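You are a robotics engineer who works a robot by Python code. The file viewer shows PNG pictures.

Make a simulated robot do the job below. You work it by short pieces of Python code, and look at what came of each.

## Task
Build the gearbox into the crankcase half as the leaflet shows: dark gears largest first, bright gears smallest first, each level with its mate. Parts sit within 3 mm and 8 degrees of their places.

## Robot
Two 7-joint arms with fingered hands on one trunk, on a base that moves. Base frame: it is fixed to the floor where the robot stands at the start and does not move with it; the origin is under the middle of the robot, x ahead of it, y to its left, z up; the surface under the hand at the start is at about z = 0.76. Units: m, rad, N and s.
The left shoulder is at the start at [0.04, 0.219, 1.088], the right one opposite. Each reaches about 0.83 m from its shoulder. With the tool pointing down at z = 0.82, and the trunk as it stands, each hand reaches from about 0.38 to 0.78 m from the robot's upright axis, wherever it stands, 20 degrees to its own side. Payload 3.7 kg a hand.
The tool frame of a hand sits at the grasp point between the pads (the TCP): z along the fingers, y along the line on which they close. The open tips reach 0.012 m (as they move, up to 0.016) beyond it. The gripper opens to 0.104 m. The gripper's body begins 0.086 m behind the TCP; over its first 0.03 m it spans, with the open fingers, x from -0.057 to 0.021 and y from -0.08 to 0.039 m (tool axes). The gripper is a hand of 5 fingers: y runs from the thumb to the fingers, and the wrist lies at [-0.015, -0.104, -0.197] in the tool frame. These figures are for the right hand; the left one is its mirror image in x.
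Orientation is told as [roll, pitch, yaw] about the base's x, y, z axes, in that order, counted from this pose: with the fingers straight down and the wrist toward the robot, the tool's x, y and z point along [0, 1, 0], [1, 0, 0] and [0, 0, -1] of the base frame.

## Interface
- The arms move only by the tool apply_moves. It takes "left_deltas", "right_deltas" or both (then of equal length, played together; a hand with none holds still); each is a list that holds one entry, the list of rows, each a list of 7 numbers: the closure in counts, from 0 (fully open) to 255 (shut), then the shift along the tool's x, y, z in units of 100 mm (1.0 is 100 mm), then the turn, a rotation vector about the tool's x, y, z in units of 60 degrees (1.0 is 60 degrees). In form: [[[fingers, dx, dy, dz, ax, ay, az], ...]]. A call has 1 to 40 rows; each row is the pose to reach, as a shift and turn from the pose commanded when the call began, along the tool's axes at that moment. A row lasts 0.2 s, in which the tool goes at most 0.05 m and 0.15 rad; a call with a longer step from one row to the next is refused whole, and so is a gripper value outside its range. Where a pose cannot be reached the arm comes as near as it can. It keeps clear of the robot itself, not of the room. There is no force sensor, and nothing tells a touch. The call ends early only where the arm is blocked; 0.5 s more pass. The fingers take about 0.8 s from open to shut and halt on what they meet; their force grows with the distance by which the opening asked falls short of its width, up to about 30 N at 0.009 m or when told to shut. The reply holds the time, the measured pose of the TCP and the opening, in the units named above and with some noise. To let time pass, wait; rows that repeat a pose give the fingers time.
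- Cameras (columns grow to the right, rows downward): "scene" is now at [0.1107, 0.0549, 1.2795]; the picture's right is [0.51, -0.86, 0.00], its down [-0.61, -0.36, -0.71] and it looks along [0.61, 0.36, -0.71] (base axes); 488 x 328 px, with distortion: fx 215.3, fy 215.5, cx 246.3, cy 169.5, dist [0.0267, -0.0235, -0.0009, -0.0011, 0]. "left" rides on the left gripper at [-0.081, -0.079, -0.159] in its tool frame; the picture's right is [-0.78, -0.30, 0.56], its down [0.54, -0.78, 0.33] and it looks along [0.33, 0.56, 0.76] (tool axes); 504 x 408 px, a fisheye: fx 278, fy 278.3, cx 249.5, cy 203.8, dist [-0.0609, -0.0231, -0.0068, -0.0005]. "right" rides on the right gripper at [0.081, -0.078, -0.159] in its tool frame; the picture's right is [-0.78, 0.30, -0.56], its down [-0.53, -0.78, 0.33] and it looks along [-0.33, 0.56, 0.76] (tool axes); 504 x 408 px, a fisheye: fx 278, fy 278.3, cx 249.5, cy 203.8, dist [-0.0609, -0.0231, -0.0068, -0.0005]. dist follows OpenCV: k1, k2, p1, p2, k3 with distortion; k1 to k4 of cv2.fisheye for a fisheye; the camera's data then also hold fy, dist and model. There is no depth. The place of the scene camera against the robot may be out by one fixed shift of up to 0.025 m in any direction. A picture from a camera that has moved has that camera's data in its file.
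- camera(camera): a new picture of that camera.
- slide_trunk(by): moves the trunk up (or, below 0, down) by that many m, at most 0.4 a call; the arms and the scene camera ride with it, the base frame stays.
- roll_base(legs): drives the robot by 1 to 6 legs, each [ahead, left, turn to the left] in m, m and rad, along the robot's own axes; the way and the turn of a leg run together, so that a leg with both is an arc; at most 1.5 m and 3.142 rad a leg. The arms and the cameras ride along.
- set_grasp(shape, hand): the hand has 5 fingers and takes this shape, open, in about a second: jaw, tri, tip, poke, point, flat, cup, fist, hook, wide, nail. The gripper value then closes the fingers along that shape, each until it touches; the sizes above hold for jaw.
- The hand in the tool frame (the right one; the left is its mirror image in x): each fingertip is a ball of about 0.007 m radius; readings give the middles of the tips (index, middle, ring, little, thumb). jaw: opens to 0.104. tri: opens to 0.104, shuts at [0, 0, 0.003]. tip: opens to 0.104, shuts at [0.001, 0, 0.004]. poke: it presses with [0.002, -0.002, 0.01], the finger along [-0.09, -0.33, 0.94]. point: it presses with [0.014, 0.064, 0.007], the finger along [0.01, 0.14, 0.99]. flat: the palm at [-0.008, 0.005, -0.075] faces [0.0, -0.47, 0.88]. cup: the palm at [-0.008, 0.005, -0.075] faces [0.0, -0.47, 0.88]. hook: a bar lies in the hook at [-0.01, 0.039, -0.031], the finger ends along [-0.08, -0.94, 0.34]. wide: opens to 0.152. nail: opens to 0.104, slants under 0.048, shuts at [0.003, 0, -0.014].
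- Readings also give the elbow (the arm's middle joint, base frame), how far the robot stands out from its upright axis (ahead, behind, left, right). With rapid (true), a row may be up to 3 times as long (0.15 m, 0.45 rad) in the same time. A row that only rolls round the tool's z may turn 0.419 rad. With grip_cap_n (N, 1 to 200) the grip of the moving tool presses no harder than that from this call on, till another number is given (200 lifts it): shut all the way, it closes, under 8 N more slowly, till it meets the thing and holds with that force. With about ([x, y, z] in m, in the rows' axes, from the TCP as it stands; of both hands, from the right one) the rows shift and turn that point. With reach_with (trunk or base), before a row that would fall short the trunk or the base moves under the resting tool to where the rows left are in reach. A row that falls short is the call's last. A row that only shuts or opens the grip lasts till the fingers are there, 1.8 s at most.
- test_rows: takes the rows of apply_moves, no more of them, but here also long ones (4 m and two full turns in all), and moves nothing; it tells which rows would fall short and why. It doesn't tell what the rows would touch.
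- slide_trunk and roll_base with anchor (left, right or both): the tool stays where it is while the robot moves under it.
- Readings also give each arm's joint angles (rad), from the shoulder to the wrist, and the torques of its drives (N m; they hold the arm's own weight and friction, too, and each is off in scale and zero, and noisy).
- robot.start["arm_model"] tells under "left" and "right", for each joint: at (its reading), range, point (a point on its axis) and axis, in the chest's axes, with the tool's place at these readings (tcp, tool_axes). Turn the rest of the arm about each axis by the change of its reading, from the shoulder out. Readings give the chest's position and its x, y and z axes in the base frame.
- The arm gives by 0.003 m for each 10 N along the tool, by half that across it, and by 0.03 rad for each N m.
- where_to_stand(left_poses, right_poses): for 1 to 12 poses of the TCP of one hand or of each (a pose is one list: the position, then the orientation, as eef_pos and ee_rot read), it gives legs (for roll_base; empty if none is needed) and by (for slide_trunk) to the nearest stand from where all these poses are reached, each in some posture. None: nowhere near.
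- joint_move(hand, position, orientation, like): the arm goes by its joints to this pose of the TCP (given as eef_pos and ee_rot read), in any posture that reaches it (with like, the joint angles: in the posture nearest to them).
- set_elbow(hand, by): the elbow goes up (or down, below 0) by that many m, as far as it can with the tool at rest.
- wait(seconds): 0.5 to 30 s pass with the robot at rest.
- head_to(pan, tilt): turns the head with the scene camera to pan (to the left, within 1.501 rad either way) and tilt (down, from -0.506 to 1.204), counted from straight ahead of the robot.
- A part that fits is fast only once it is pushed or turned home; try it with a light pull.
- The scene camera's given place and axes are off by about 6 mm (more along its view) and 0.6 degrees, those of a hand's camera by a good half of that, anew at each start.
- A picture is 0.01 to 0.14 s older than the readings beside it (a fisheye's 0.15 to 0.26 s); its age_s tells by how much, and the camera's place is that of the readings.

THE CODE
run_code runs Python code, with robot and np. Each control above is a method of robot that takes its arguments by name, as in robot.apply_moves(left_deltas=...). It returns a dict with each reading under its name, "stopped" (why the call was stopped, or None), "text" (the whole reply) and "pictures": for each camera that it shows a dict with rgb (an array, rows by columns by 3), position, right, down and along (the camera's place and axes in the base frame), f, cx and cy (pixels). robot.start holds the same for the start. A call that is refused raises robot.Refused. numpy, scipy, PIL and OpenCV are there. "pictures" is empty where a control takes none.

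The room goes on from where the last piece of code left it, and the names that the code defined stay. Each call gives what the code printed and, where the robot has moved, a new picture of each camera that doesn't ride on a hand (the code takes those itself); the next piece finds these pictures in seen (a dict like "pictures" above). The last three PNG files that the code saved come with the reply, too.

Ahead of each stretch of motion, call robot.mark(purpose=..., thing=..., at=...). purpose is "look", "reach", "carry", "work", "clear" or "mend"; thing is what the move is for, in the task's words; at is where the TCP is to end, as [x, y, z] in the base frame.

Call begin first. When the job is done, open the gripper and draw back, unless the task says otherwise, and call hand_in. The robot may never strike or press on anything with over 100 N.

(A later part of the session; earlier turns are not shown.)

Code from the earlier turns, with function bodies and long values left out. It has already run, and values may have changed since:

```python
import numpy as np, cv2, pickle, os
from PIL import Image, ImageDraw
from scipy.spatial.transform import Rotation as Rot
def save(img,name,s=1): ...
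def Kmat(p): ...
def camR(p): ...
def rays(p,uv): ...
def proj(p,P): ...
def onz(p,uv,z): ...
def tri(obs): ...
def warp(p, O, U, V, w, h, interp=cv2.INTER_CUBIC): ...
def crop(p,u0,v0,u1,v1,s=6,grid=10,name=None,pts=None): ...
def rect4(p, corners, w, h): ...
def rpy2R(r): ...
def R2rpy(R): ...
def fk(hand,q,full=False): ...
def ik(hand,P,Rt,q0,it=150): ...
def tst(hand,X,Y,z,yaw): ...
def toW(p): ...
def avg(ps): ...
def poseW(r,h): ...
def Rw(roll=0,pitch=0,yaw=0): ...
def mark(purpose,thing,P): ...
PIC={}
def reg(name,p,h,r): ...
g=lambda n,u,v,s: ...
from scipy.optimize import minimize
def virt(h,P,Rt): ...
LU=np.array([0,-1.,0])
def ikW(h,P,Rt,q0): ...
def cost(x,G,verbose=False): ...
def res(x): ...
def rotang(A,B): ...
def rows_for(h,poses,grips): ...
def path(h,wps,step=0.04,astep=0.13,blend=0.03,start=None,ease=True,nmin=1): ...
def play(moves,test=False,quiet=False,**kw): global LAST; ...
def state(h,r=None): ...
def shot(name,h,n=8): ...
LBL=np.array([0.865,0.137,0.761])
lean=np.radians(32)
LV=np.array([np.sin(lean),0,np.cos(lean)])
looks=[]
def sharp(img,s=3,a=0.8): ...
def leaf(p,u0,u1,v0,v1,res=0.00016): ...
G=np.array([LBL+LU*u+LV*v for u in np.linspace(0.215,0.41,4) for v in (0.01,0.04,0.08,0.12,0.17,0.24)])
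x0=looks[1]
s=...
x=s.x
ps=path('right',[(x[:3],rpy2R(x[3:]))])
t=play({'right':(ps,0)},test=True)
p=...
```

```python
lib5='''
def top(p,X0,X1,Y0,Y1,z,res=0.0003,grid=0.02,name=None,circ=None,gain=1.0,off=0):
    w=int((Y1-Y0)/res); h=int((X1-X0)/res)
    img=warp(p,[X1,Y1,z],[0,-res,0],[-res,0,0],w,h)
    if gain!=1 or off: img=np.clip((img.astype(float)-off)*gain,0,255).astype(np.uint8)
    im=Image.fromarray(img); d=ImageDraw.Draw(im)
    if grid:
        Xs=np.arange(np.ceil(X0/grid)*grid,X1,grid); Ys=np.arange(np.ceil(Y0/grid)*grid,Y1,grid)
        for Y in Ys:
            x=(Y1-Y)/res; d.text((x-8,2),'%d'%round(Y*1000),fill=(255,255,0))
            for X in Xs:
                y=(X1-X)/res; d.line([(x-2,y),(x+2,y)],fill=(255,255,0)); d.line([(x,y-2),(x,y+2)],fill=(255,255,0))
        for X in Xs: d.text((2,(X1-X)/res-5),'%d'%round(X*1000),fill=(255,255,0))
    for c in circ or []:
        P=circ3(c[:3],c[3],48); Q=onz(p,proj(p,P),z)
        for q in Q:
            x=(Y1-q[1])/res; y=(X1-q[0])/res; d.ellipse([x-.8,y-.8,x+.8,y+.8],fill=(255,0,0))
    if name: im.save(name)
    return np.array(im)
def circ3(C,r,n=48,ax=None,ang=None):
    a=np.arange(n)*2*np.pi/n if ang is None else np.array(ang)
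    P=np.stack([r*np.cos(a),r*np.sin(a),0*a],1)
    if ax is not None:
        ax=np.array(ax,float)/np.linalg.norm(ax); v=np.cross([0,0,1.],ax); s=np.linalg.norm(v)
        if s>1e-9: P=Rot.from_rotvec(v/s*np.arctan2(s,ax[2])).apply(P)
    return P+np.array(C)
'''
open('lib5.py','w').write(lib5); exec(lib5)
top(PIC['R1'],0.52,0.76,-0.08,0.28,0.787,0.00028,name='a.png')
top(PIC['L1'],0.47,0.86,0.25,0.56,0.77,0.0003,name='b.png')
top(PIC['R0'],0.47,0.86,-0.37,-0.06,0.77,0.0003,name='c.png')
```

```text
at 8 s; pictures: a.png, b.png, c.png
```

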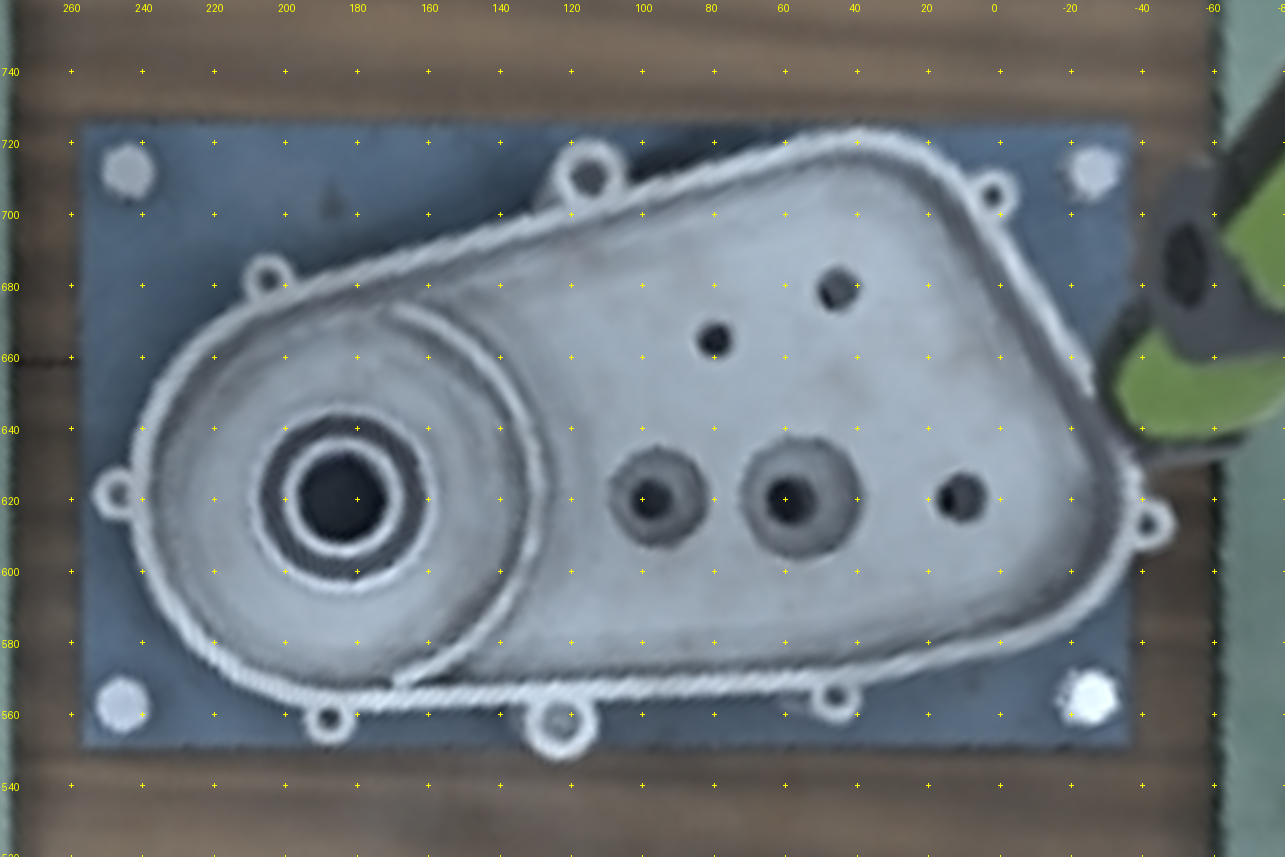

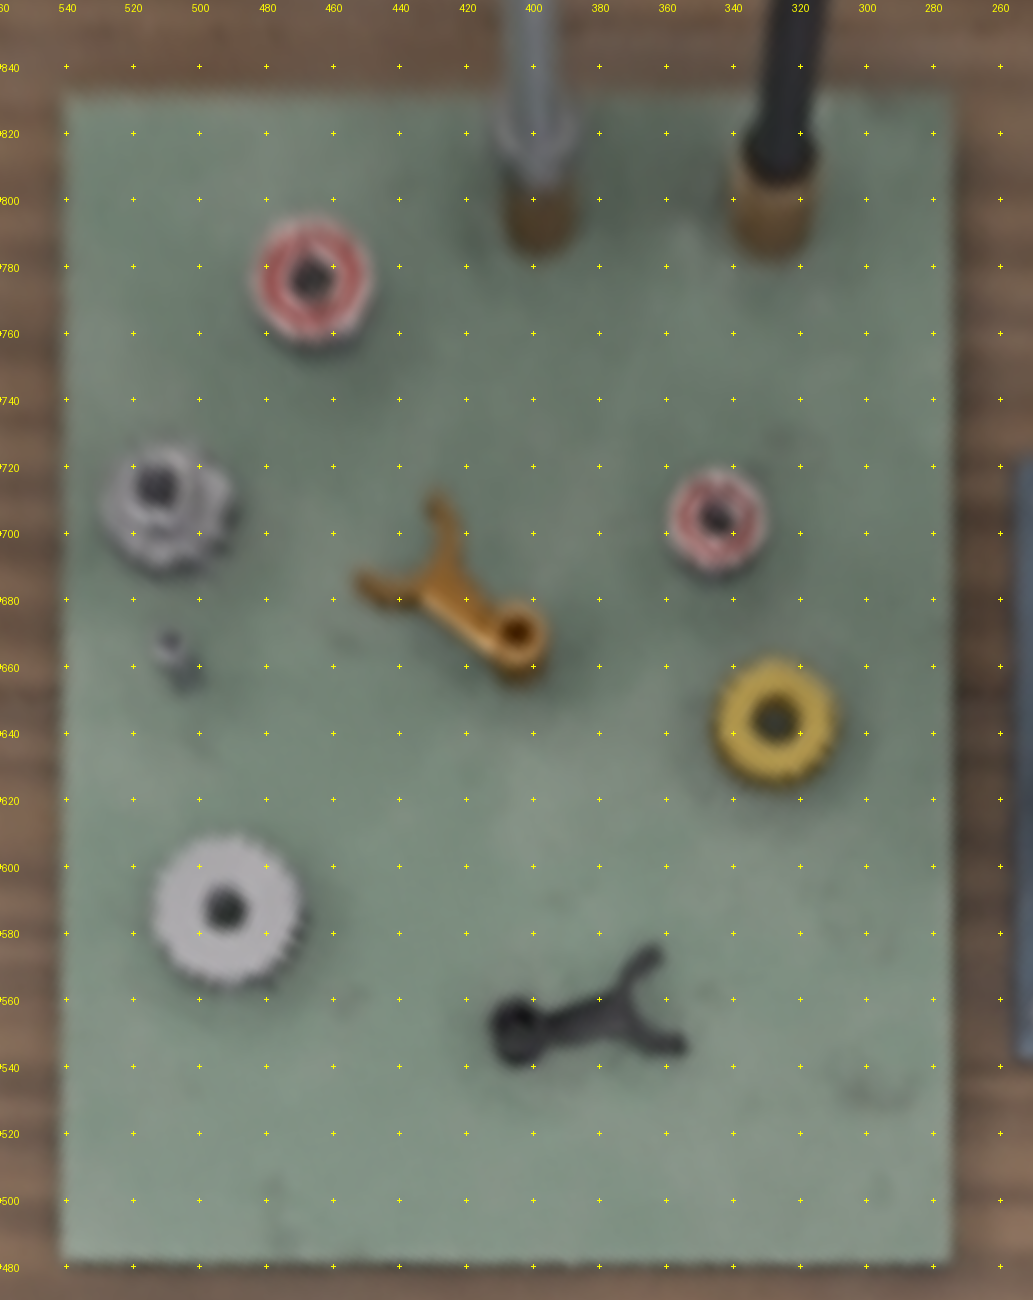

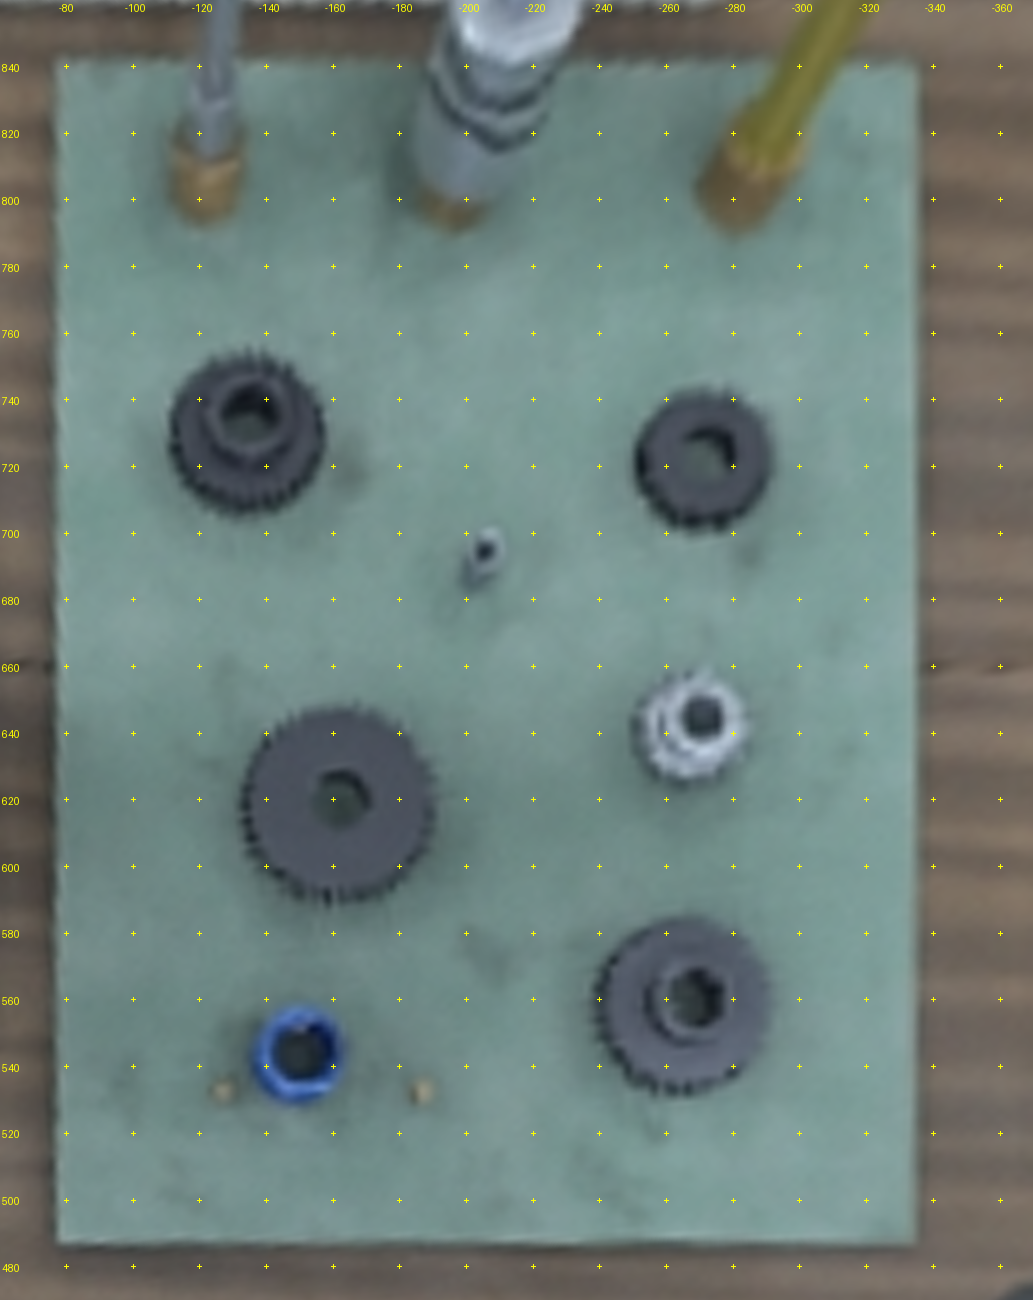

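```python
lib6='''
from scipy.optimize import least_squares
from scipy.ndimage import map_coordinates, gaussian_filter1d
import scipy.sparse as sp
POLY={'right':np.array([(248,183),(283,160),(325,145),(352,153),(392,185),(449,238),(520,238),(520,420),(388,420),(372,352),(340,317),(336,290),(282,318),(246,336),(212,345),(200,327),(213,307),(255,281),(262,253),(252,195)],np.float32)}
POLY['left']=POLY['right']*[-1,1]+[500,0]; POLY['left']=POLY['left'].astype(np.float32)
def visible(p,uv,mg=4,hand=True):
    uv=np.array(uv).reshape(-1,2)
    ok=(uv[:,0]>mg)&(uv[:,0]<503-mg)&(uv[:,1]>mg)&(uv[:,1]<407-mg)&(np.hypot(uv[:,0]-251.5,uv[:,1]-203.5)<274-mg)
    if hand:
        poly=p.get('poly',POLY[p['cam']])
        ok&=np.array([cv2.pointPolygonTest(poly,(float(a),float(b)),True)<-mg for a,b in uv])
    return ok
MOUNT={'left':np.zeros(6),'right':np.zeros(6)}; DPOSE={}
def cal(p,m=None,d=None,name=None):
    if isinstance(p,str): name=p; p=PIC[p]
    if p['cam']=='scene': return p
    m=MOUNT[p['cam']] if m is None else m
    if d is None: d=DPOSE.get(name,np.zeros(6))
    q=dict(p); M=camR(p); pos=p['position']+M@m[:3]; M=M@Rot.from_rotvec(m[3:6]).as_matrix()
    q['position']=pos+d[:3]; q['right'],q['down'],q['along']=(Rot.from_rotvec(d[3:]).as_matrix()@M).T
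    return q
def chan(p,w):
    f=p['rgbf'] if 'rgbf' in p else p['rgb'].astype(np.float32)
    return f@np.array(w,np.float32)
GREY=(.33,.34,.33)
def find_edges(p,P,N,T,search,pol,w=GREY,minstr=2.0,hand=True,tw=0.6):
    """P points, N unit normals, T unit tangents (3D); search in m; pol +1: brighter along N"""
    img=chan(p,w); uv=proj(p,P); t=proj(p,P+T*1e-4)-uv; t/=np.linalg.norm(t,axis=1,keepdims=True)
    n=np.stack([t[:,1],-t[:,0]],1); dn=((proj(p,P+N*1e-3)-uv)*n).sum(1); n*=np.sign(dn)[:,None]; sc=np.abs(dn)
    ok=visible(p,uv,3,hand); out=[]
    for i in np.where(ok)[0]:
        S=max(1.2,search*1000*sc[i]); s=np.arange(-S-1.5,S+1.51,0.1)
        pr=0
        for k in (-tw,0,tw):
            q=uv[i]+s[:,None]*n[i]+k*t[i]; pr=pr+map_coordinates(img,[q[:,1],q[:,0]],order=1,mode='nearest')/3
        g=gaussian_filter1d(pr,5,order=1,mode='nearest')*10
        g=g*pol if pol else np.abs(g)
        g2=g*(1-0.3*(s/S)**2); g2[np.abs(s)>S]=-1e9; j=int(np.argmax(g2))
        while 0<j<len(s)-1 and (g[j+1]>g[j] or g[j-1]>g[j]): j+=1 if g[j+1]>g[j] else -1
        if g[j]<minstr or abs(s[j])>S: continue
        out.append((i,*(uv[i]+s[j]*n[i]),g[j]))
    return np.array(out).reshape(-1,4)
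def circ_edges(p,C,r,search,pol,w=GREY,n=40,arc=None,ax=None,**k):
    a=np.arange(n)*2*np.pi/n if arc is None else np.radians(np.linspace(arc[0],arc[1],n))
    N=circ3([0,0,0],1,ax=ax,ang=a); T=circ3([0,0,0],1,ax=ax,ang=a+np.pi/2)
    e=find_edges(p,np.array(C)+r*N,N,T,search,pol,w,**k)
    return np.c_[a[e[:,0].astype(int)],e[:,1:]]     # angle,u,v,strength
def circ_res(p,C,r,e,ax=None):
    N=circ3([0,0,0],1,ax=ax,ang=e[:,0]); T=circ3([0,0,0],1,ax=ax,ang=e[:,0]+np.pi/2); P=np.array(C)+r*N
    uv=proj(p,P); t=proj(p,P+T*1e-4)-uv; t/=np.linalg.norm(t,axis=1,keepdims=True); d=e[:,1:3]-uv
    return d[:,0]*t[:,1]-d[:,1]*t[:,0]
def fitcirc(p,C,r,pol,w=GREY,search=(0.004,0.002,0.001,0.001),fixr=False,n=40,arc=None,**k):
    x=np.array([C[0],C[1],r]); z=C[2]
    for S in search:
        e=circ_edges(p,[x[0],x[1],z],x[2],S,pol,w,n,arc,**k)
        if len(e)<6: return None
        s=least_squares(lambda y:np.r_[circ_res(p,[y[0],y[1],z],y[2],e),(y[2]-r)*(3e4 if fixr else 300)],x,loss='soft_l1',f_scale=0.3,x_scale=1e-3); x=s.x
    rs=s.fun[:-1]
    return dict(C=np.array([x[0],x[1],z]),r=x[2],rms=1.48*np.median(np.abs(rs)),n=len(e),e=e,res=rs)
'''
open('lib6.py','w').write(lib6); exec(lib6)
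# leaflet patch matches
def plane_img(p,O,U,V,w,h,blur):
    uu,vv=np.meshgrid(np.arange(w),np.arange(h)); P=O[None]+uu.reshape(-1,1)*U[None]+vv.reshape(-1,1)*V[None]
    q=proj(p,P).astype(np.float32).reshape(h,w,2)
    im=cv2.remap(chan(p,GREY),q[...,0],q[...,1],cv2.INTER_CUBIC)
    m=np.zeros((408,504),np.uint8); cv2.circle(m,(251,203),268,255,-1); cv2.fillPoly(m,[p.get('poly',POLY[p['cam']]).astype(np.int32)],0); m[:2]=0;m[-2:]=0;m[:,:2]=0;m[:,-2:]=0; m=cv2.erode(m,np.ones((5,5),np.uint8))
    mk=cv2.remap(m,q[...,0],q[...,1],cv2.INTER_NEAREST)
    im=cv2.GaussianBlur(im,(0,0),blur)
    return im,mk,q
def match(A,mA,B,mB,u,v,hw,S,thr=0.85):
    if min(u,v)<hw+S or u+hw+S>=A.shape[1] or v+hw+S>=A.shape[0]: return None
    if mA[v-hw:v+hw+1,u-hw:u+hw+1].min()==0: return None
    T=A[v-hw:v+hw+1,u-hw:u+hw+1]; c=cv2.matchTemplate(B[v-hw-S:v+hw+S+1,u-hw-S:u+hw+S+1],T,cv2.TM_CCOEFF_NORMED)
    j,i=np.unravel_index(c.argmax(),c.shape)
    if c.max()<thr or min(i,j)==0 or max(i,j)==2*S: return None
    uu,vv=u+i-S,v+j-S
    if mB[vv-hw:vv+hw+1,uu-hw:uu+hw+1].min()==0: return None
    gx=(c[j,i+1]-c[j,i-1])/2; gy=(c[j+1,i]-c[j-1,i])/2
    H=np.array([[c[j,i+1]-2*c[j,i]+c[j,i-1],(c[j+1,i+1]+c[j-1,i-1]-c[j+1,i-1]-c[j-1,i+1])/4],[0,c[j+1,i]-2*c[j,i]+c[j-1,i]]]); H[1,0]=H[0,1]
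    ev=np.linalg.eigvalsh(-H)
    if ev[0]<0.2*ev[1]: return None
    d=-np.linalg.solve(H,[gx,gy]); return np.array([uu+d[0],vv+d[1]])
resL=0.001; O=LBL+LV*0.33-LU*0.03
IM={n:plane_img(cal(n),O,LU*resL,-LV*resL,480,360,1.5) for n in('R0','R1','R2','R3','L0','L1')}
PTS=[]  # (X0,[(pic,uv)])
for ref,ur in (('R2',range(50,250,22)),('R3',range(250,440,22))):
    for u in ur:
        for v in range(45,305,22):
            A,mA,_=IM[ref]
            if A[v-14:v+15,u-14:u+15].std()<8: continue
            X0=O+LU*resL*u-LV*resL*v; ob=[(ref,proj(cal(ref),X0)[0])]
            for n in IM:
                if n==ref: continue
                m=match(A,mA,IM[n][0],IM[n][1],u,v,14,12)
                if m is not None: ob.append((n,proj(cal(n),O+LU*resL*m[0]-LV*resL*m[1])[0]))
            if len(ob)>=2: PTS.append((X0,ob))
from collections import Counter
print(len(PTS),Counter(n for _,ob in PTS for n,_ in ob))
FE={'seatA':([0.621,0.096,0.787],0.014,1),'seatB':([0.621,0.056,0.787],0.017,1),'kickH':([0.621,0.0107,0.787],0.007,1),'rodH':([0.665,0.080,0.787],0.005,1),'drumH':([0.679,0.0455,0.787],0.006,1),'crank':([0.620,0.184,0.787],0.023,1)}
for k,(C,rr,pol) in FE.items():
    for n in ('R0','R1','L0','L1'):
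        f=fitcirc(cal(n),C,rr,pol,search=(0.007,0.004,0.002,0.001))
        if f: print(k,n,(f['C']*1000).round(1),round(f['r']*1000,1),round(f['rms'],2),f['n'])
```

```text
164 Counter({'L0': 144, 'R0': 130, 'R2': 103, 'R3': 84, 'L1': 41, 'R1': 40})
seatA R0 [623.7  95.  787. ] 13.9 0.16 40
seatA R1 [620.7  95.7 787. ] 14.0 0.14 40
seatA L0 [616.3  87.6 787. ] 13.3 0.17 40
seatA L1 [617.7  87.  787. ] 13.4 0.01 40
seatB R0 [623.5  54.1 787. ] 17.6 0.14 40
seatB R1 [620.7  55.8 787. ] 17.4 0.15 40
seatB L0 [617.8  49.9 787. ] 14.6 0.38 27
seatB L1 [617.6  46.8 787. ] 17.1 0.16 40
kickH R0 [623.6   9.  787. ] 6.7 0.01 40
kickH R1 [620.6  10.6 787. ] 6.8 0.07 40
kickH L0 [615.9   2.6 787. ] 6.4 0.01 40
kickH L1 [617.8   1.3 787. ] 5.9 0.13 40
rodH R0 [668.1  78.6 787. ] 4.7 0.0 40
rodH R1 [664.7  79.9 787. ] 4.4 0.14 40
rodH L0 [664.9  77.8 787. ] 10.8 0.62 17
rodH L1 [662.1  71.1 787. ] 4.1 0.03 40
drumH R0 [682.3  44.5 787. ] 5.7 0.01 40
drumH R1 [679.   45.5 787. ] 5.7 0.15 40
drumH L0 [674.   37.6 787. ] 5.0 0.13 40
drumH L1 [676.2  36.6 787. ] 5.1 0.03 40
crank R1 [620.7 184.  787. ] 23.2 0.15 40
crank L0 [619.5 181.3 787. ] 17.4 0.46 27
crank L1 [618.6 175.1 787. ] 22.8 0.03 40
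at 8 s; pictures: none, as the robot has not moved
```

```python
lib6=lib6.replace("out.append((i,*(uv[i]+s[j]*n[i]),g[j]))","sj=s[j]+0.1*0.5*(g[j-1]-g[j+1])/min(-1e-9,g[j-1]-2*g[j]+g[j+1]) if 0<j<len(s)-1 else s[j]\n        out.append((i,*(uv[i]+sj*n[i]),g[j]))")
open('lib6.py','w').write(lib6); exec(lib6)
lib7='''
# features: dict name -> dict(kind, x (params), obs {pic: array}, ...)
def line_pts(x,f,t):
    # x=(offset,slope,z); f['axis']=0: runs along X (offset is Y), 1: runs along Y
    t=np.array(t); o=x[0]+x[1]*(t-f['mid'])
    return np.stack([t,o,0*t+x[2]],1) if f['axis']==0 else np.stack([o,t,0*t+x[2]],1)
def feat_res(p,f,x,ob):
    if f['kind']=='pt': return (proj(p,x)[0]-ob)/f.get('sig',0.3)
    if f['kind']=='circ':
        r=x[3] if p['cam']=='right' else x[4]
        return circ_res(p,x[:3],r,ob)/(f.get('sig',0.15)*np.sqrt(max(1,len(ob)/5)))
    if f['kind']=='line':
        uv=proj(p,line_pts(x,f,ob[:,0])); t=proj(p,line_pts(x,f,ob[:,0]+1e-4))-uv; t/=np.linalg.norm(t,axis=1,keepdims=True); d=ob[:,1:3]-uv
        return (d[:,0]*t[:,1]-d[:,1]*t[:,0])/(f.get('sig',0.25)*np.sqrt(max(1,len(ob)/4)))
def feat_prior(f,x):
    if f['kind']=='circ': return np.array([(x[3]-x[4])/0.0004,(x[2]-f['x0'][2])/f.get('zs',0.02)])
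    if f['kind']=='line': return np.array([(x[2]-f['x0'][2])/f.get('zs',0.02),x[1]/0.05])
    return (x-f['x0'])/0.1
def detect(f,names,S=(0.003,0.0015,0.001),maxrms=0.45):
    for n in names:
        p=cal(n); f['obs'].pop(n,None); x=f['x']
        if f['kind']=='circ':
            if not visible(p,proj(p,circ3(x[:3],x[3],12))).all(): continue
            ft=fitcirc(p,x[:3],x[3],f['pol'],f.get('w',GREY),search=S,n=24)
            if ft and ft['n']>=20 and ft['rms']<maxrms and abs(ft['r']-x[3])<0.0015: f['obs'][n]=ft['e'][np.abs(ft['res'])<0.8]
        elif f['kind']=='line':
            t=np.linspace(f['rng'][0],f['rng'][1],24); P=line_pts(x,f,t)
            T=np.tile([[1,0,0],[0,1,0]][f['axis']],(24,1)); N=np.tile([[0,1,0],[1,0,0]][f['axis']],(24,1))
            e=find_edges(p,P,N,T,S[0],f['pol'],f.get('w',GREY),tw=1.5,minstr=1.0)
            if len(e)<8: continue
            e=np.c_[t[e[:,0].astype(int)],e[:,1:]]; rs=feat_res(p,dict(f,sig=1/np.sqrt(max(1,len(e)/4))),x,e)
            A=np.c_[np.ones(len(e)),e[:,0]-e[:,0].mean()]
            c=least_squares(lambda c:A@c-rs,[np.median(rs),0],loss='cauchy',f_scale=0.3); ok=np.abs(c.fun)<0.6
            if ok.sum()>=8: f['obs'][n]=e[ok]
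def BA(F,ps=0.0004,rs=0.001,it=8,fixmount=False,verbose=True):
    F={k:f for k,f in F.items() if len(f['obs'])>=(2 if f['kind']=='pt' else 1)}
    pics=sorted({n for f in F.values() for n in f['obs']}); off={'left':0,'right':6}; o=12
    for n in pics: off[n]=o; o+=6
    for k,f in F.items(): off[k]=o; o+=len(f['x'])
    x=np.zeros(o); x[:6]=MOUNT['left']; x[6:12]=MOUNT['right']
    for n in pics: x[off[n]:off[n]+6]=DPOSE.get(n,np.zeros(6))
    for k,f in F.items(): x[off[k]:off[k]+len(f['x'])]=f['x']
    eps=1e-6
    for itn in range(it):
        H=np.zeros((o,o)); b=np.zeros(o); stat={}; tot=0
        w=np.r_[[1/0.004]*3,[1/0.006]*3]
        for h in('left','right'):
            i=np.arange(off[h],off[h]+6); H[i,i]+=w**2*(1e8 if fixmount else 1); b[i]+=0 if fixmount else w**2*x[i]
        cams={}
        for n in pics:
            i=np.arange(off[n],off[n]+6); w=np.r_[[1/ps]*3,[1/rs]*3]/PIC[n].get('loose',1); H[i,i]+=w**2; b[i]+=w**2*x[i]
            im=np.arange(off[PIC[n]['cam']],off[PIC[n]['cam']]+6); z=np.r_[x[im],x[i]]
            cams[n]=(np.r_[im,i],[cal(PIC[n],zz[:6],zz[6:]) for zz in [z]+list(z+eps*np.eye(12))])
        for k,f in F.items():
            i=np.arange(off[k],off[k]+len(f['x'])); xf=x[i]; E=eps*np.eye(len(i))
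            r0=feat_prior(f,xf); J=np.array([(feat_prior(f,xf+e)-r0)/eps for e in E]).T; H[np.ix_(i,i)]+=J.T@J; b[i]+=J.T@r0
            for n,ob in f['obs'].items():
                ic,cs=cams[n]; r0=feat_res(cs[0],f,xf,ob)
                J=np.array([(feat_res(c,f,xf,ob)-r0)/eps for c in cs[1:]]+[(feat_res(cs[0],f,xf+e,ob)-r0)/eps for e in E]).T
                c2=(r0**2).sum(); wt=1/(1+c2/(12 if f['kind']=='pt' else 25)) if itn>=1 else 1/np.sqrt(1+c2/25)
                ii=np.r_[ic,i]; H[np.ix_(ii,ii)]+=wt*J.T@J; b[ii]+=wt*J.T@r0; stat.setdefault((n,f['kind']),[]).append(c2); f.setdefault('chi',{})[n]=round(float(c2),1)
        dx=-np.linalg.solve(H,b); x+=dx
        if np.abs(dx).max()<2e-5: break
    Cv=np.sqrt(np.diag(np.linalg.inv(H)))
    MOUNT['left']=x[:6].copy(); MOUNT['right']=x[6:12].copy()
    for n in pics: DPOSE[n]=x[off[n]:off[n]+6].copy()
    for k,f in F.items(): f['x']=x[off[k]:off[k]+len(f['x'])].copy(); f['sd']=Cv[off[k]:off[k]+len(f['x'])]
    if verbose:
        for h in('left','right'): print(h,'mm',(MOUNT[h][:3]*1e3).round(2),'+-',(Cv[off[h]:off[h]+3]*1e3).round(2),'deg',np.degrees(MOUNT[h][3:]).round(2),'+-',np.degrees(Cv[off[h]+3:off[h]+6]).round(2))
        for n in pics: print(n,(DPOSE[n][:3]*1e3).round(2),np.degrees(DPOSE[n][3:]).round(2),{kk[1]:(len(v),round(float(np.median(v)),1)) for kk,v in stat.items() if kk[0]==n})
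def addcirc(k,C,r,pol,**kw): F[k]=dict(kind='circ',x=np.r_[C,r,r],x0=np.r_[C,r,r],pol=pol,obs={},**kw)
def addline(k,axis,o,rng,z,pol,**kw): F[k]=dict(kind='line',axis=axis,x=np.array([o,0,z]),x0=np.array([o,0,z]),rng=rng,mid=np.mean(rng),pol=pol,obs={},**kw)
def showF():
    for k,f in F.items():
        if f['kind']!='pt' and 'sd' in f: print(k,(f['x']*1000).round(2),'+-',(f['sd'][:3]*1000).round(1),{n:f.get('chi',{}).get(n) for n in f['obs']})
'''
open('lib7.py','w').write(lib7); exec(lib7)
F={}
for i,(X0,ob) in enumerate(PTS): F['lf%d'%i]=dict(kind='pt',x=X0.copy(),x0=X0.copy(),obs=dict(ob),sig=0.35)
man={'BL':[('R0',67,189,2),('R1',420,482,2.5),('L0',492,328,2),('L1',950,173,2.5)],
'matL FR':[('R1',270,408,2.5),('L1',862,254,2.5),('L0',438,430,2)],
'matR NL':[('R1',489,1005,2.5),('R0',156,570,2),('L0',861,303,2)],
'kick top':[('R1',850,746,2.5),('R0',416,246,2),('L0',671,47,2),('R2',826,841,2.5),('R3',513,900,2.5)],
'rod top':[('R2',616,907,2.5),('R3',46,676,2.5),('R0',256,220,2)],
'bright top':[('R1',136,287,2.5),('L1',719,288,2.5)]}
for k,v in man.items():
    ob={n:np.array(g(n,a,b,s)[1]) for n,a,b,s in v}; X,_=tri([(PIC[n],uv) for n,uv in ob.items()]); F[k]=dict(kind='pt',x=X,x0=X.copy(),obs=ob,sig=0.7)
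for k,(C,rr,pol) in FE.items():
    addcirc(k,C,rr,pol)
    for n,dd in (('R0',[3,-1.5]),('R1',[0,0]),('L0',[-4.7,-8]),('L1',[-3,-9])):
        if k=='crank' and n=='R0': continue
        ft=fitcirc(cal(n),np.array(C)+np.r_[dd,0]*1e-3,rr,pol,search=(0.002,0.001,0.001),n=24); F[k]['obs'][n]=ft['e']
BA(F); showF(); print({k:(F[k]['x'].round(4),F[k]['chi']) for k in man})
```

```text
left mm [ 1.95  1.18 -2.  ] +- [1.62 1.34 1.62] deg [ 0.22 -0.43  0.13] +- [0.12 0.1  0.08]
right mm [-0.25  2.97 -0.25] +- [1.35 1.31 1.45] deg [-0.33  0.45 -0.12] +- [0.08 0.1  0.09]
L0 [-0.11  0.25  0.08] [ 0.02 -0.02  0.02] {'pt': (148, 0.2), 'circ': (6, 2.9)}
L1 [ 0.18 -0.2  -0.08] [-0.02  0.   -0.02] {'pt': (44, 0.1), 'circ': (6, 2.5)}
R0 [-0.84  0.02  0.65] [-0.    0.02  0.06] {'pt': (134, 0.1), 'circ': (5, 1.8)}
R1 [-0.04 -0.7  -0.15] [-0.11  0.04 -0.02] {'pt': (45, 0.1), 'circ': (6, 4.2)}
R2 [ 0.52 -0.56 -0.2 ] [-0.09 -0.05  0.  ] {'pt': (105, 0.1)}
R3 [ 0.33  1.19 -0.32] [ 0.18  0.   -0.02] {'pt': (86, 0.0)}
seatA [616.81  88.87 789.17  13.84  13.39] +- [1.2 1.1 2.1] {'R0': 21.9, 'R1': 4.3, 'L0': 7.5, 'L1': 3.0}
seatB [616.71  48.7  788.29  17.42  17.18] +- [1.2 1.1 2.1] {'R0': 1.8, 'R1': 4.5, 'L0': 2.9, 'L1': 7.1}
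kickH [616.48   3.83 788.91   6.68   6.29] +- [1.1 1.1 2.1] {'R0': 1.8, 'R1': 2.8, 'L0': 0.8, 'L1': 6.0}
rodH [660.72  72.69 788.66   4.47   4.05] +- [1.2 1.1 2.1] {'R0': 2.4, 'R1': 4.3, 'L0': 3.8, 'L1': 1.9}
drumH [674.66  38.62 789.29   5.64   5.08] +- [1.2 1.2 2.1] {'R0': 1.3, 'R1': 4.1, 'L0': 3.0, 'L1': 1.6}
crank [617.05 176.86 790.21  22.98  22.71] +- [1.2 1.1 2.2] {'R1': 2.8, 'L0': 2.8, 'L1': 1.2}
{'BL': (array([0.8601, 0.1343, 0.7624]), {'R0': 0.5, 'R1': 0.8, 'L0': 0.4, 'L1': 0.3}), 'matL FR': (array([0.8364, 0.2736, 0.7633]), {'R1': 0.7, 'L1': 1.2, 'L0': 1.1}), 'matR NL': (array([ 0.4807, -0.0822,  0.7688]), {'R1': 1.8, 'R0': 0.2, 'L0': 4.6}), 'kick top': (array([ 0.7963, -0.288 ,  0.8719]), {'R1': 0.4, 'R0': 1.4, 'L0': 0.6, 'R2': 4.3, 'R3': 1.1}), 'rod top': (array([ 0.7954, -0.1263,  0.8526]), {'R2': 0.8, 'R3': 1.6, 'R0': 3.3}), 'bright top': (array([0.7998, 0.3992, 0.8663]), {'R1': 0.0, 'L1': 0.0})}
at 8 s; pictures: none, as the robot has not moved
```

```python
BA(F,ps=0.0008,rs=0.0017,verbose=False)
GRN=(-1,1,0); RED=(1,-.5,-.5); YEL=(.5,.5,-1); BLU=(-1,0,1)
a=top(cal('R1'),0.52,0.76,-0.08,0.28,0.812,0.0004); b=top(cal('L0'),0.52,0.76,-0.08,0.28,0.812,0.0004); c=top(cal('R0'),0.52,0.76,-0.08,0.28,0.812,0.0004); d=top(cal('L1'),0.52,0.76,-0.08,0.28,0.812,0.0004)
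save(np.vstack([np.hstack([a,b]),np.hstack([c,d])]),'a.png')
save(np.hstack([top(cal(n),0.47,0.86,0.25,0.56,0.772,0.00045) for n in('L1','R1')]),'b.png')
save(np.hstack([top(cal(n),0.47,0.86,-0.37,-0.06,0.772,0.0005) for n in('R0','R1','L0')]),'c.png')
```

```text
at 8 s; pictures: a.png, b.png, c.png
```

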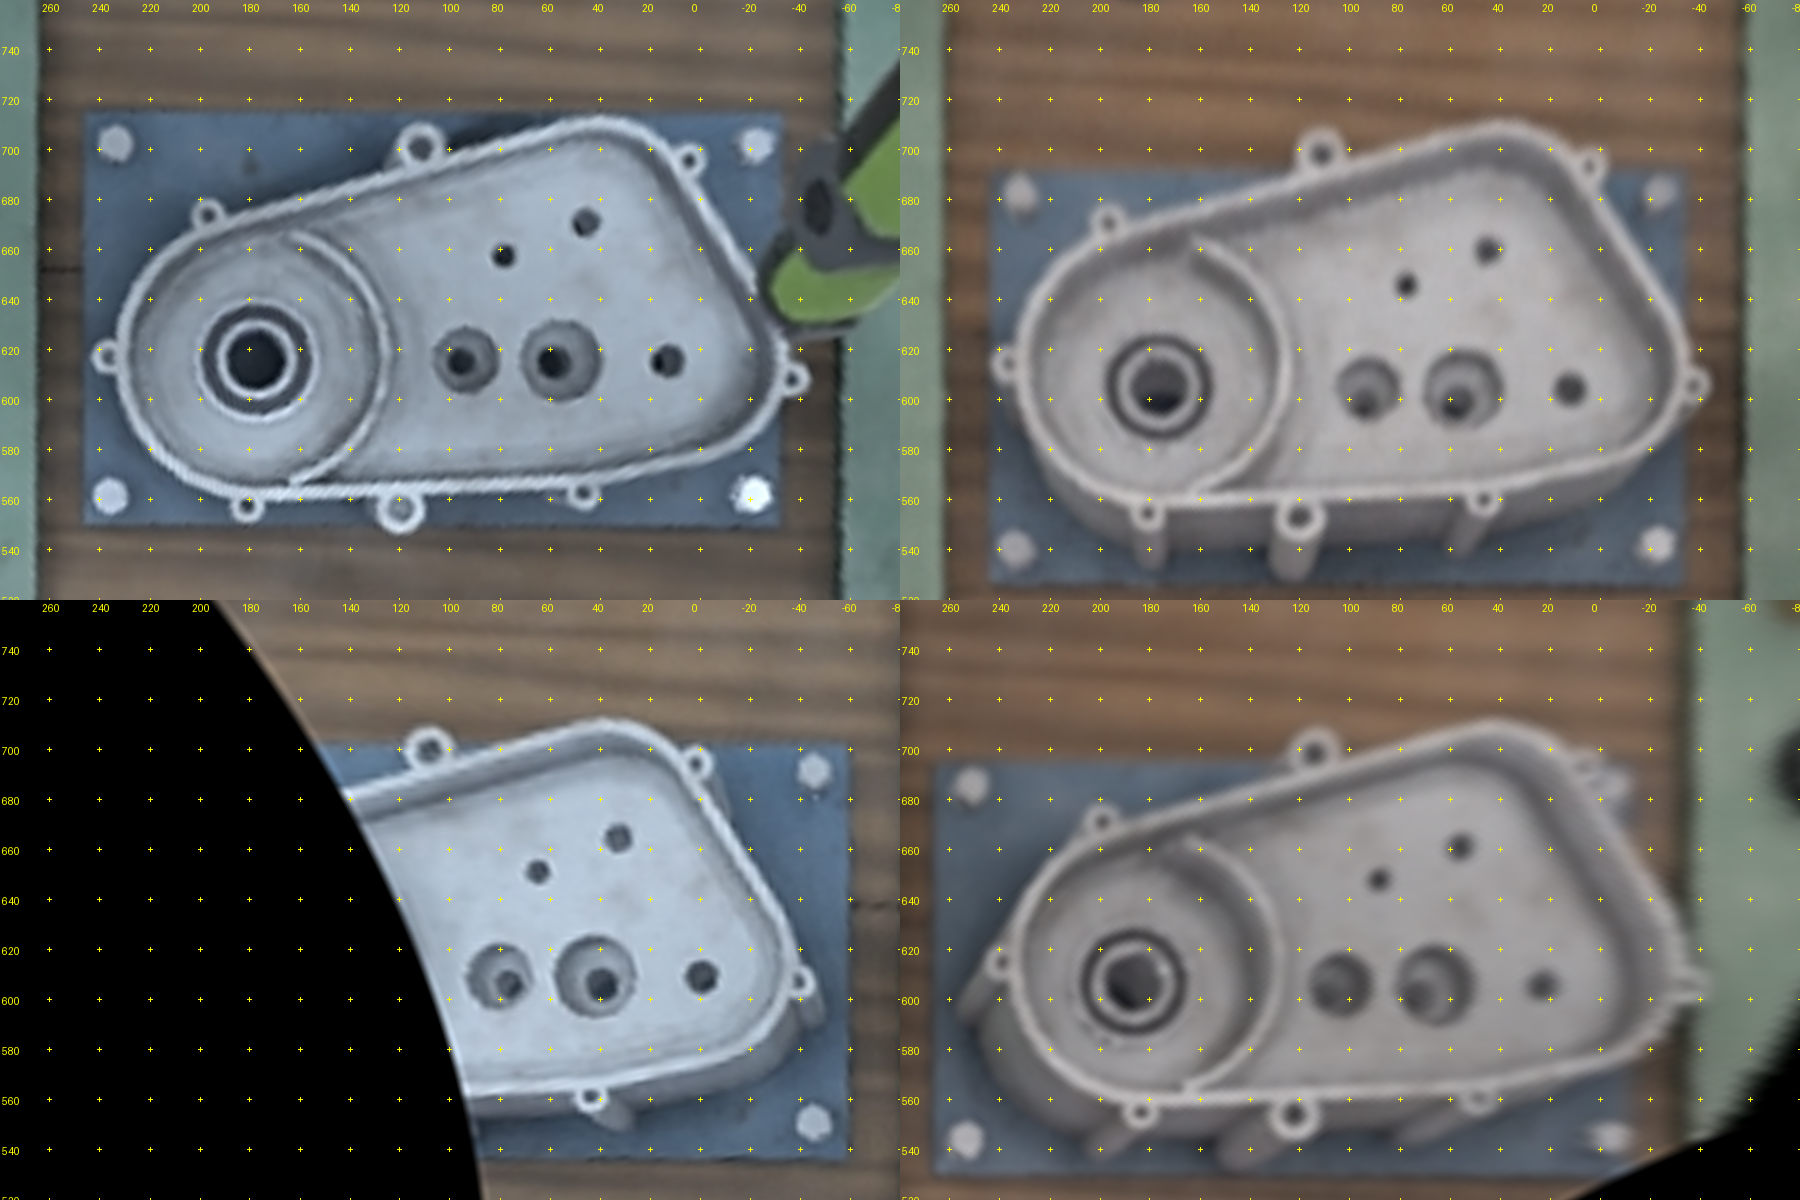

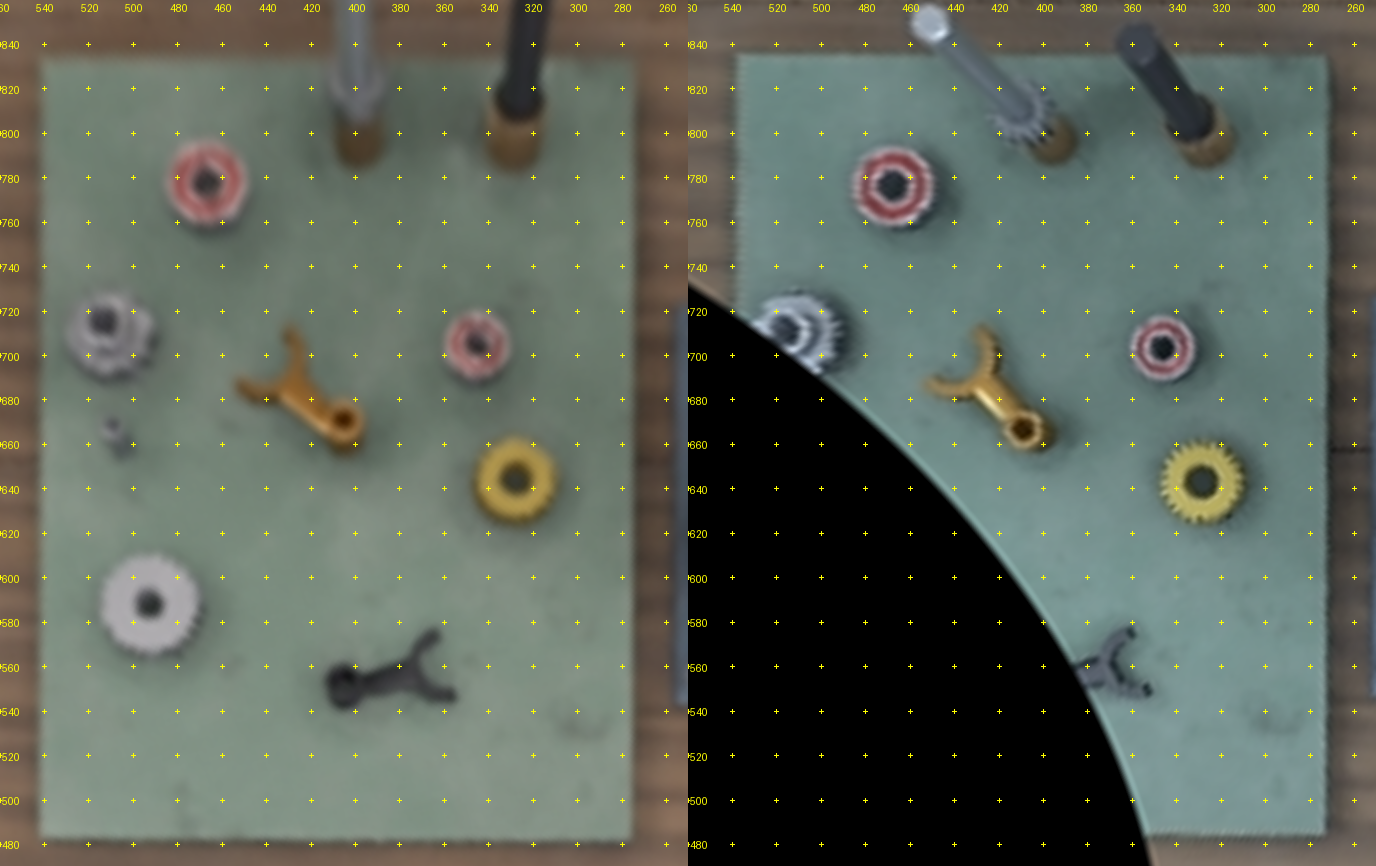

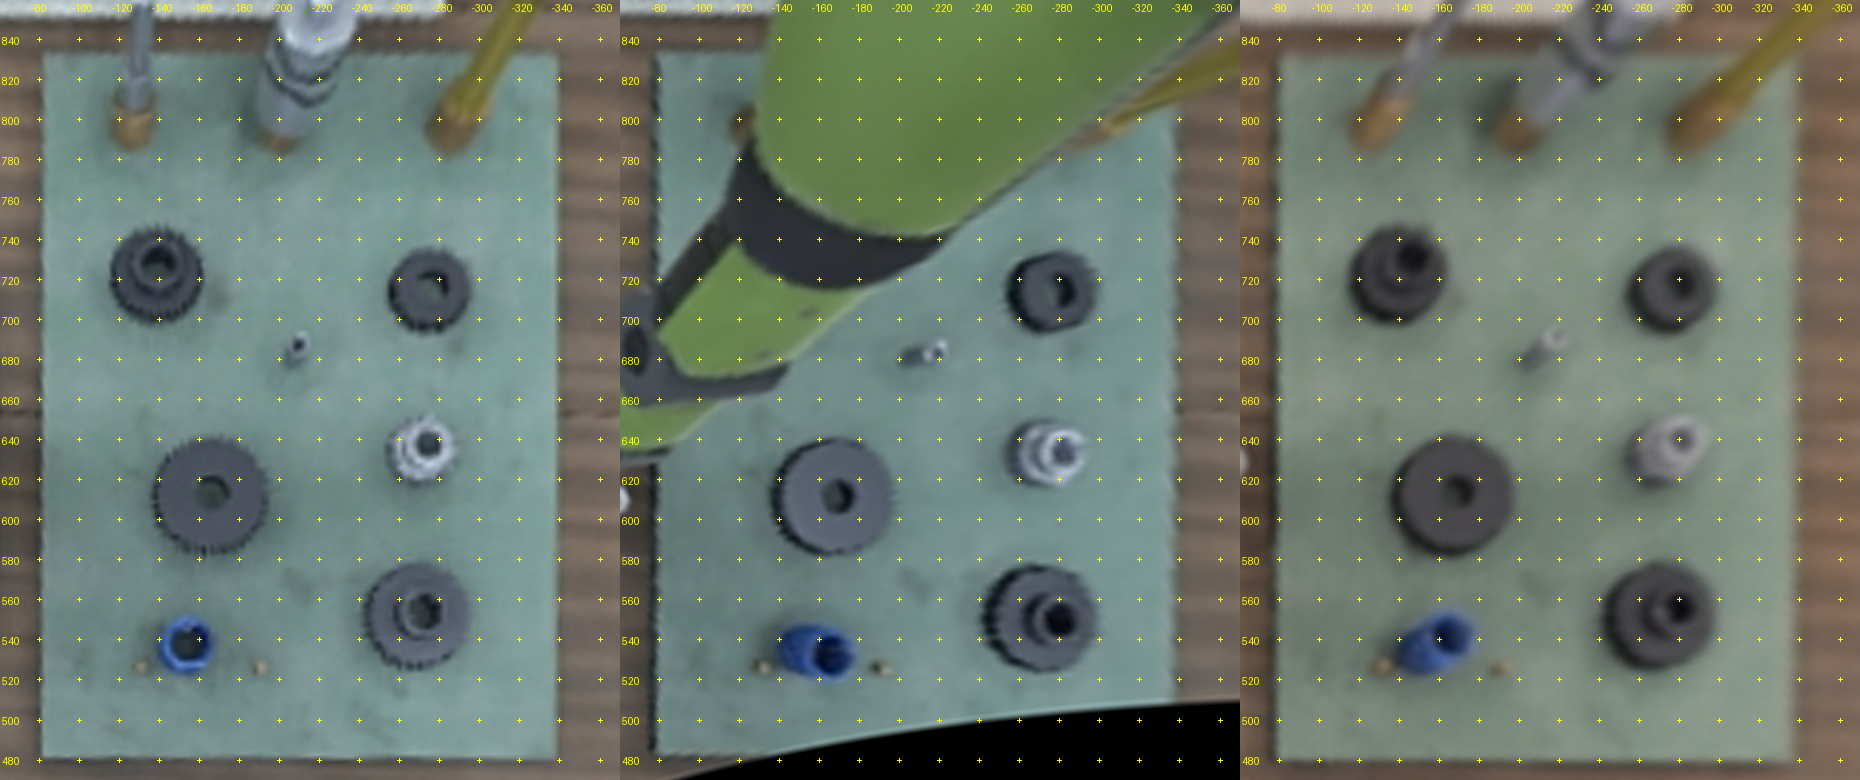

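```python
def seed(k,name,X,Y,zview,z,r,pol,**kw):
    p=cal(name); C=onz(p,proj(p,[X/1e3,Y/1e3,zview]),z); addcirc(k,C,r/1e3,pol,**kw)
for k,X,Y,rr in (('dowF',700.5,111,4.5),('dowN',556,120,4.5),('b1',673.5,196.5,3),('b2',616.5,236,3),('b3',557.5,181,3),('b4',562.5,46.5,3),('b5',608,-37,3),('b6',695.5,4,3)):
    seed(k,'R1',X,Y,0.812,0.808,rr,1,sig=0.25)
for k,X,Y in (('boltFL',702.5,233.5),('boltNL',561,235.5),('boltFR',702,-23),('boltNR',561.5,-21.5)):
    seed(k,'R1',X,Y,0.812,0.772,7,-1,sig=0.35)
seed('brgB','L1',778,467,0.772,0.773,15,-1,w=RED,sig=0.25); seed('brgA','L1',704.5,345,0.772,0.772,12,-1,w=RED,sig=0.25)
seed('gY','L1',644,327.5,0.772,0.772,18,-1,w=YEL,sig=0.3); seed('gB4','L1',588.5,492.5,0.772,0.772,22,-1,sig=0.3)
zm=0.763
addline('mLn',1,0.484,(0.29,0.53),zm,1,w=GRN); addline('mLf',1,0.836,(0.29,0.53),zm,-1,w=GRN)
addline('mLr',0,0.274,(0.50,0.82),zm,1,w=GRN); addline('mLl',0,0.540,(0.50,0.82),zm,-1,w=GRN)
addline('mRn',1,0.482,(-0.33,-0.09),zm,1,w=GRN); addline('mRf',1,0.836,(-0.33,-0.09),zm,-1,w=GRN)
addline('mRl',0,-0.081,(0.50,0.82),zm,-1,w=GRN); addline('mRr',0,-0.341,(0.50,0.82),zm,1,w=GRN)
names=['R0','R1','R2','R3','L0','L1']
for rep in range(2):
    for k,f in F.items():
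        if f['kind']=='circ': detect(f,['R0','R1','L0','L1'],S=(0.003,0.0015,0.001) if rep==0 else (0.0015,0.001))
        elif f['kind']=='line': detect(f,names,S=(0.004 if rep==0 else 0.003,))
    BA(F,ps=0.0008,rs=0.0017,verbose=rep==1)
showF()
```

```text
left mm [ 1.14  0.71 -1.33] +- [1.81 1.6  1.84] deg [ 0.18 -0.41  0.12] +- [0.12 0.12 0.12]
right mm [-0.3   1.86 -0.14] +- [1.58 1.68 1.66] deg [-0.37  0.36 -0.11] +- [0.11 0.12 0.12]
L0 [-0.14  0.18  0.3 ] [ 0.08 -0.04  0.02] {'pt': (148, 0.2), 'circ': (19, 1.1), 'line': (6, 1.5)}
L1 [ 0.13 -0.15 -0.29] [-0.06 -0.02 -0.02] {'pt': (44, 0.1), 'circ': (20, 1.5), 'line': (4, 1.1)}
R0 [-0.97  0.04  0.84] [-0.    0.01  0.06] {'pt': (134, 0.1), 'circ': (11, 1.5), 'line': (4, 0.6)}
R1 [ 0.01 -1.14 -0.05] [-0.11  0.   -0.01] {'pt': (45, 0.2), 'circ': (21, 2.2), 'line': (3, 1.6)}
R2 [ 0.48 -0.38 -0.48] [-0.13 -0.02  0.05] {'pt': (105, 0.1), 'line': (2, 0.9)}
R3 [ 0.63  1.43 -0.42] [ 0.21  0.03 -0.11] {'pt': (86, 0.0), 'line': (1, 0.6)}
seatA [617.43  89.58 789.64  13.88  13.38] +- [1.6 1.6 2.1] {'R0': 4.6, 'R1': 3.8, 'L0': 9.6, 'L1': 2.1}
seatB [617.3   49.55 789.    17.4   17.16] +- [1.6 1.6 2.1] {'R0': 1.6, 'R1': 4.7, 'L0': 2.7, 'L1': 6.9}
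kickH [617.09   4.71 789.57   6.67   6.28] +- [1.7 1.6 2.1] {'R0': 1.3, 'R1': 2.6, 'L0': 0.8, 'L1': 5.6}
rodH [661.27  73.53 789.36   4.46   4.04] +- [1.7 1.7 2.1] {'R0': 2.2, 'R1': 4.0, 'L0': 3.9, 'L1': 1.6}
drumH [675.2   39.49 789.94   5.64   5.07] +- [1.7 1.7 2.1] {'R0': 1.5, 'R1': 4.1, 'L0': 3.0, 'L1': 1.5}
crank [617.67 177.54 790.85  22.96  22.68] +- [1.7 1.7 2.1] {'R1': 2.8, 'L0': 2.5, 'L1': 1.0}
dowF [702.44 111.38 806.75   4.6    4.03] +- [1.7 1.7 2.1] {'R0': 0.7, 'R1': 1.3, 'L0': 0.9, 'L1': 0.3}
dowN [556.38 119.74 806.62   5.08   4.38] +- [1.6 1.6 2.2] {'R1': 2.4, 'L0': 3.5, 'L1': 1.5}
b1 [674.98 197.35 806.65   2.62   2.56] +- [1.7 1.7 2.1] {'R1': 0.3, 'L0': 0.5, 'L1': 0.6}
b2 [617.79 237.75 807.09   2.62   2.41] +- [1.7 1.7 2.2] {'R1': 2.6, 'L0': 0.5, 'L1': 0.3}
b3 [557.68 181.63 806.73   2.63   2.4 ] +- [1.6 1.6 2.2] {'R1': 0.2, 'L0': 0.2, 'L1': 0.1}
b4 [562.97  45.85 807.57   2.59   2.4 ] +- [1.6 1.6 2.1] {'R0': 0.3, 'R1': 0.6, 'L0': 0.5, 'L1': 0.8}
b5 [608.72 -38.39 807.54   2.37   2.33] +- [1.7 1.6 2.1] {'R0': 2.3, 'R1': 0.7, 'L0': 1.0, 'L1': 1.0}
b6 [696.89   3.31 807.75   2.4    2.31] +- [1.7 1.7 2.1] {'R0': 0.1, 'R1': 0.2, 'L0': 0.5}
boltFL [713.45 239.07 771.54   7.08   6.84] +- [1.8 1.7 2.3] {'R1': 2.5, 'L0': 1.1, 'L1': 1.2}
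boltNL [559.05 241.33 769.55   7.39   7.3 ] +- [1.7 1.7 2.4] {'R1': 0.3, 'L0': 2.6, 'L1': 1.9}
boltFR [712.3  -40.32 773.28   6.65   6.42] +- [1.7 1.7 2.2] {'R0': 0.9, 'R1': 1.2, 'L0': 1.2, 'L1': 2.9}
boltNR [559.87 -40.13 771.34   7.09   6.95] +- [1.7 1.7 2.3] {'R0': 1.9, 'R1': 2.5, 'L0': 0.8}
brgB [775.5  466.62 775.58  15.88  16.05] +- [2.  1.9 2.5] {'R1': 2.2, 'L1': 2.6}
brgA [703.07 346.04 775.31  12.73  13.04] +- [1.8 1.8 2.3] {'R1': 0.9, 'L1': 1.6}
gY [643.24 328.75 773.76  17.37  17.44] +- [1.8 1.8 2.4] {'R1': 0.5, 'L1': 0.7}
gB4 [587.12 492.25 776.07  21.02  21.02] +- [1.9 2.  2.9] {'L0': 1.4, 'L1': 2.0}
mLn [484.03   2.66 757.06] +- [2.2 3.2 6.2] {'L0': 0.9, 'L1': 0.8}
mLr [273.67  -2.45 764.7 ] +- [1.7 2.5 2.3] {'R1': 1.6, 'L0': 2.1, 'L1': 0.8}
mRn [481.57   5.02 760.29] +- [1.8 3.3 3. ] {'R0': 0.7, 'L0': 1.0}
mRf [836.63   1.23 768.06] +- [1.8 2.5 2.2] {'R0': 1.9, 'R2': 0.8, 'R3': 0.6, 'L0': 4.9, 'L1': 1.5}
mRl [-80.01  -2.66 763.74] +- [1.7 2.6 2.2] {'R0': 0.5, 'R1': 2.4, 'L0': 1.9, 'L1': 2.9}
mRr [-339.41   -3.14  768.81] +- [1.9 3.5 2.3] {'R0': 0.4, 'R1': 0.5, 'R2': 0.9, 'L0': 0.8}
at 8 s; pictures: none, as the robot has not moved
```

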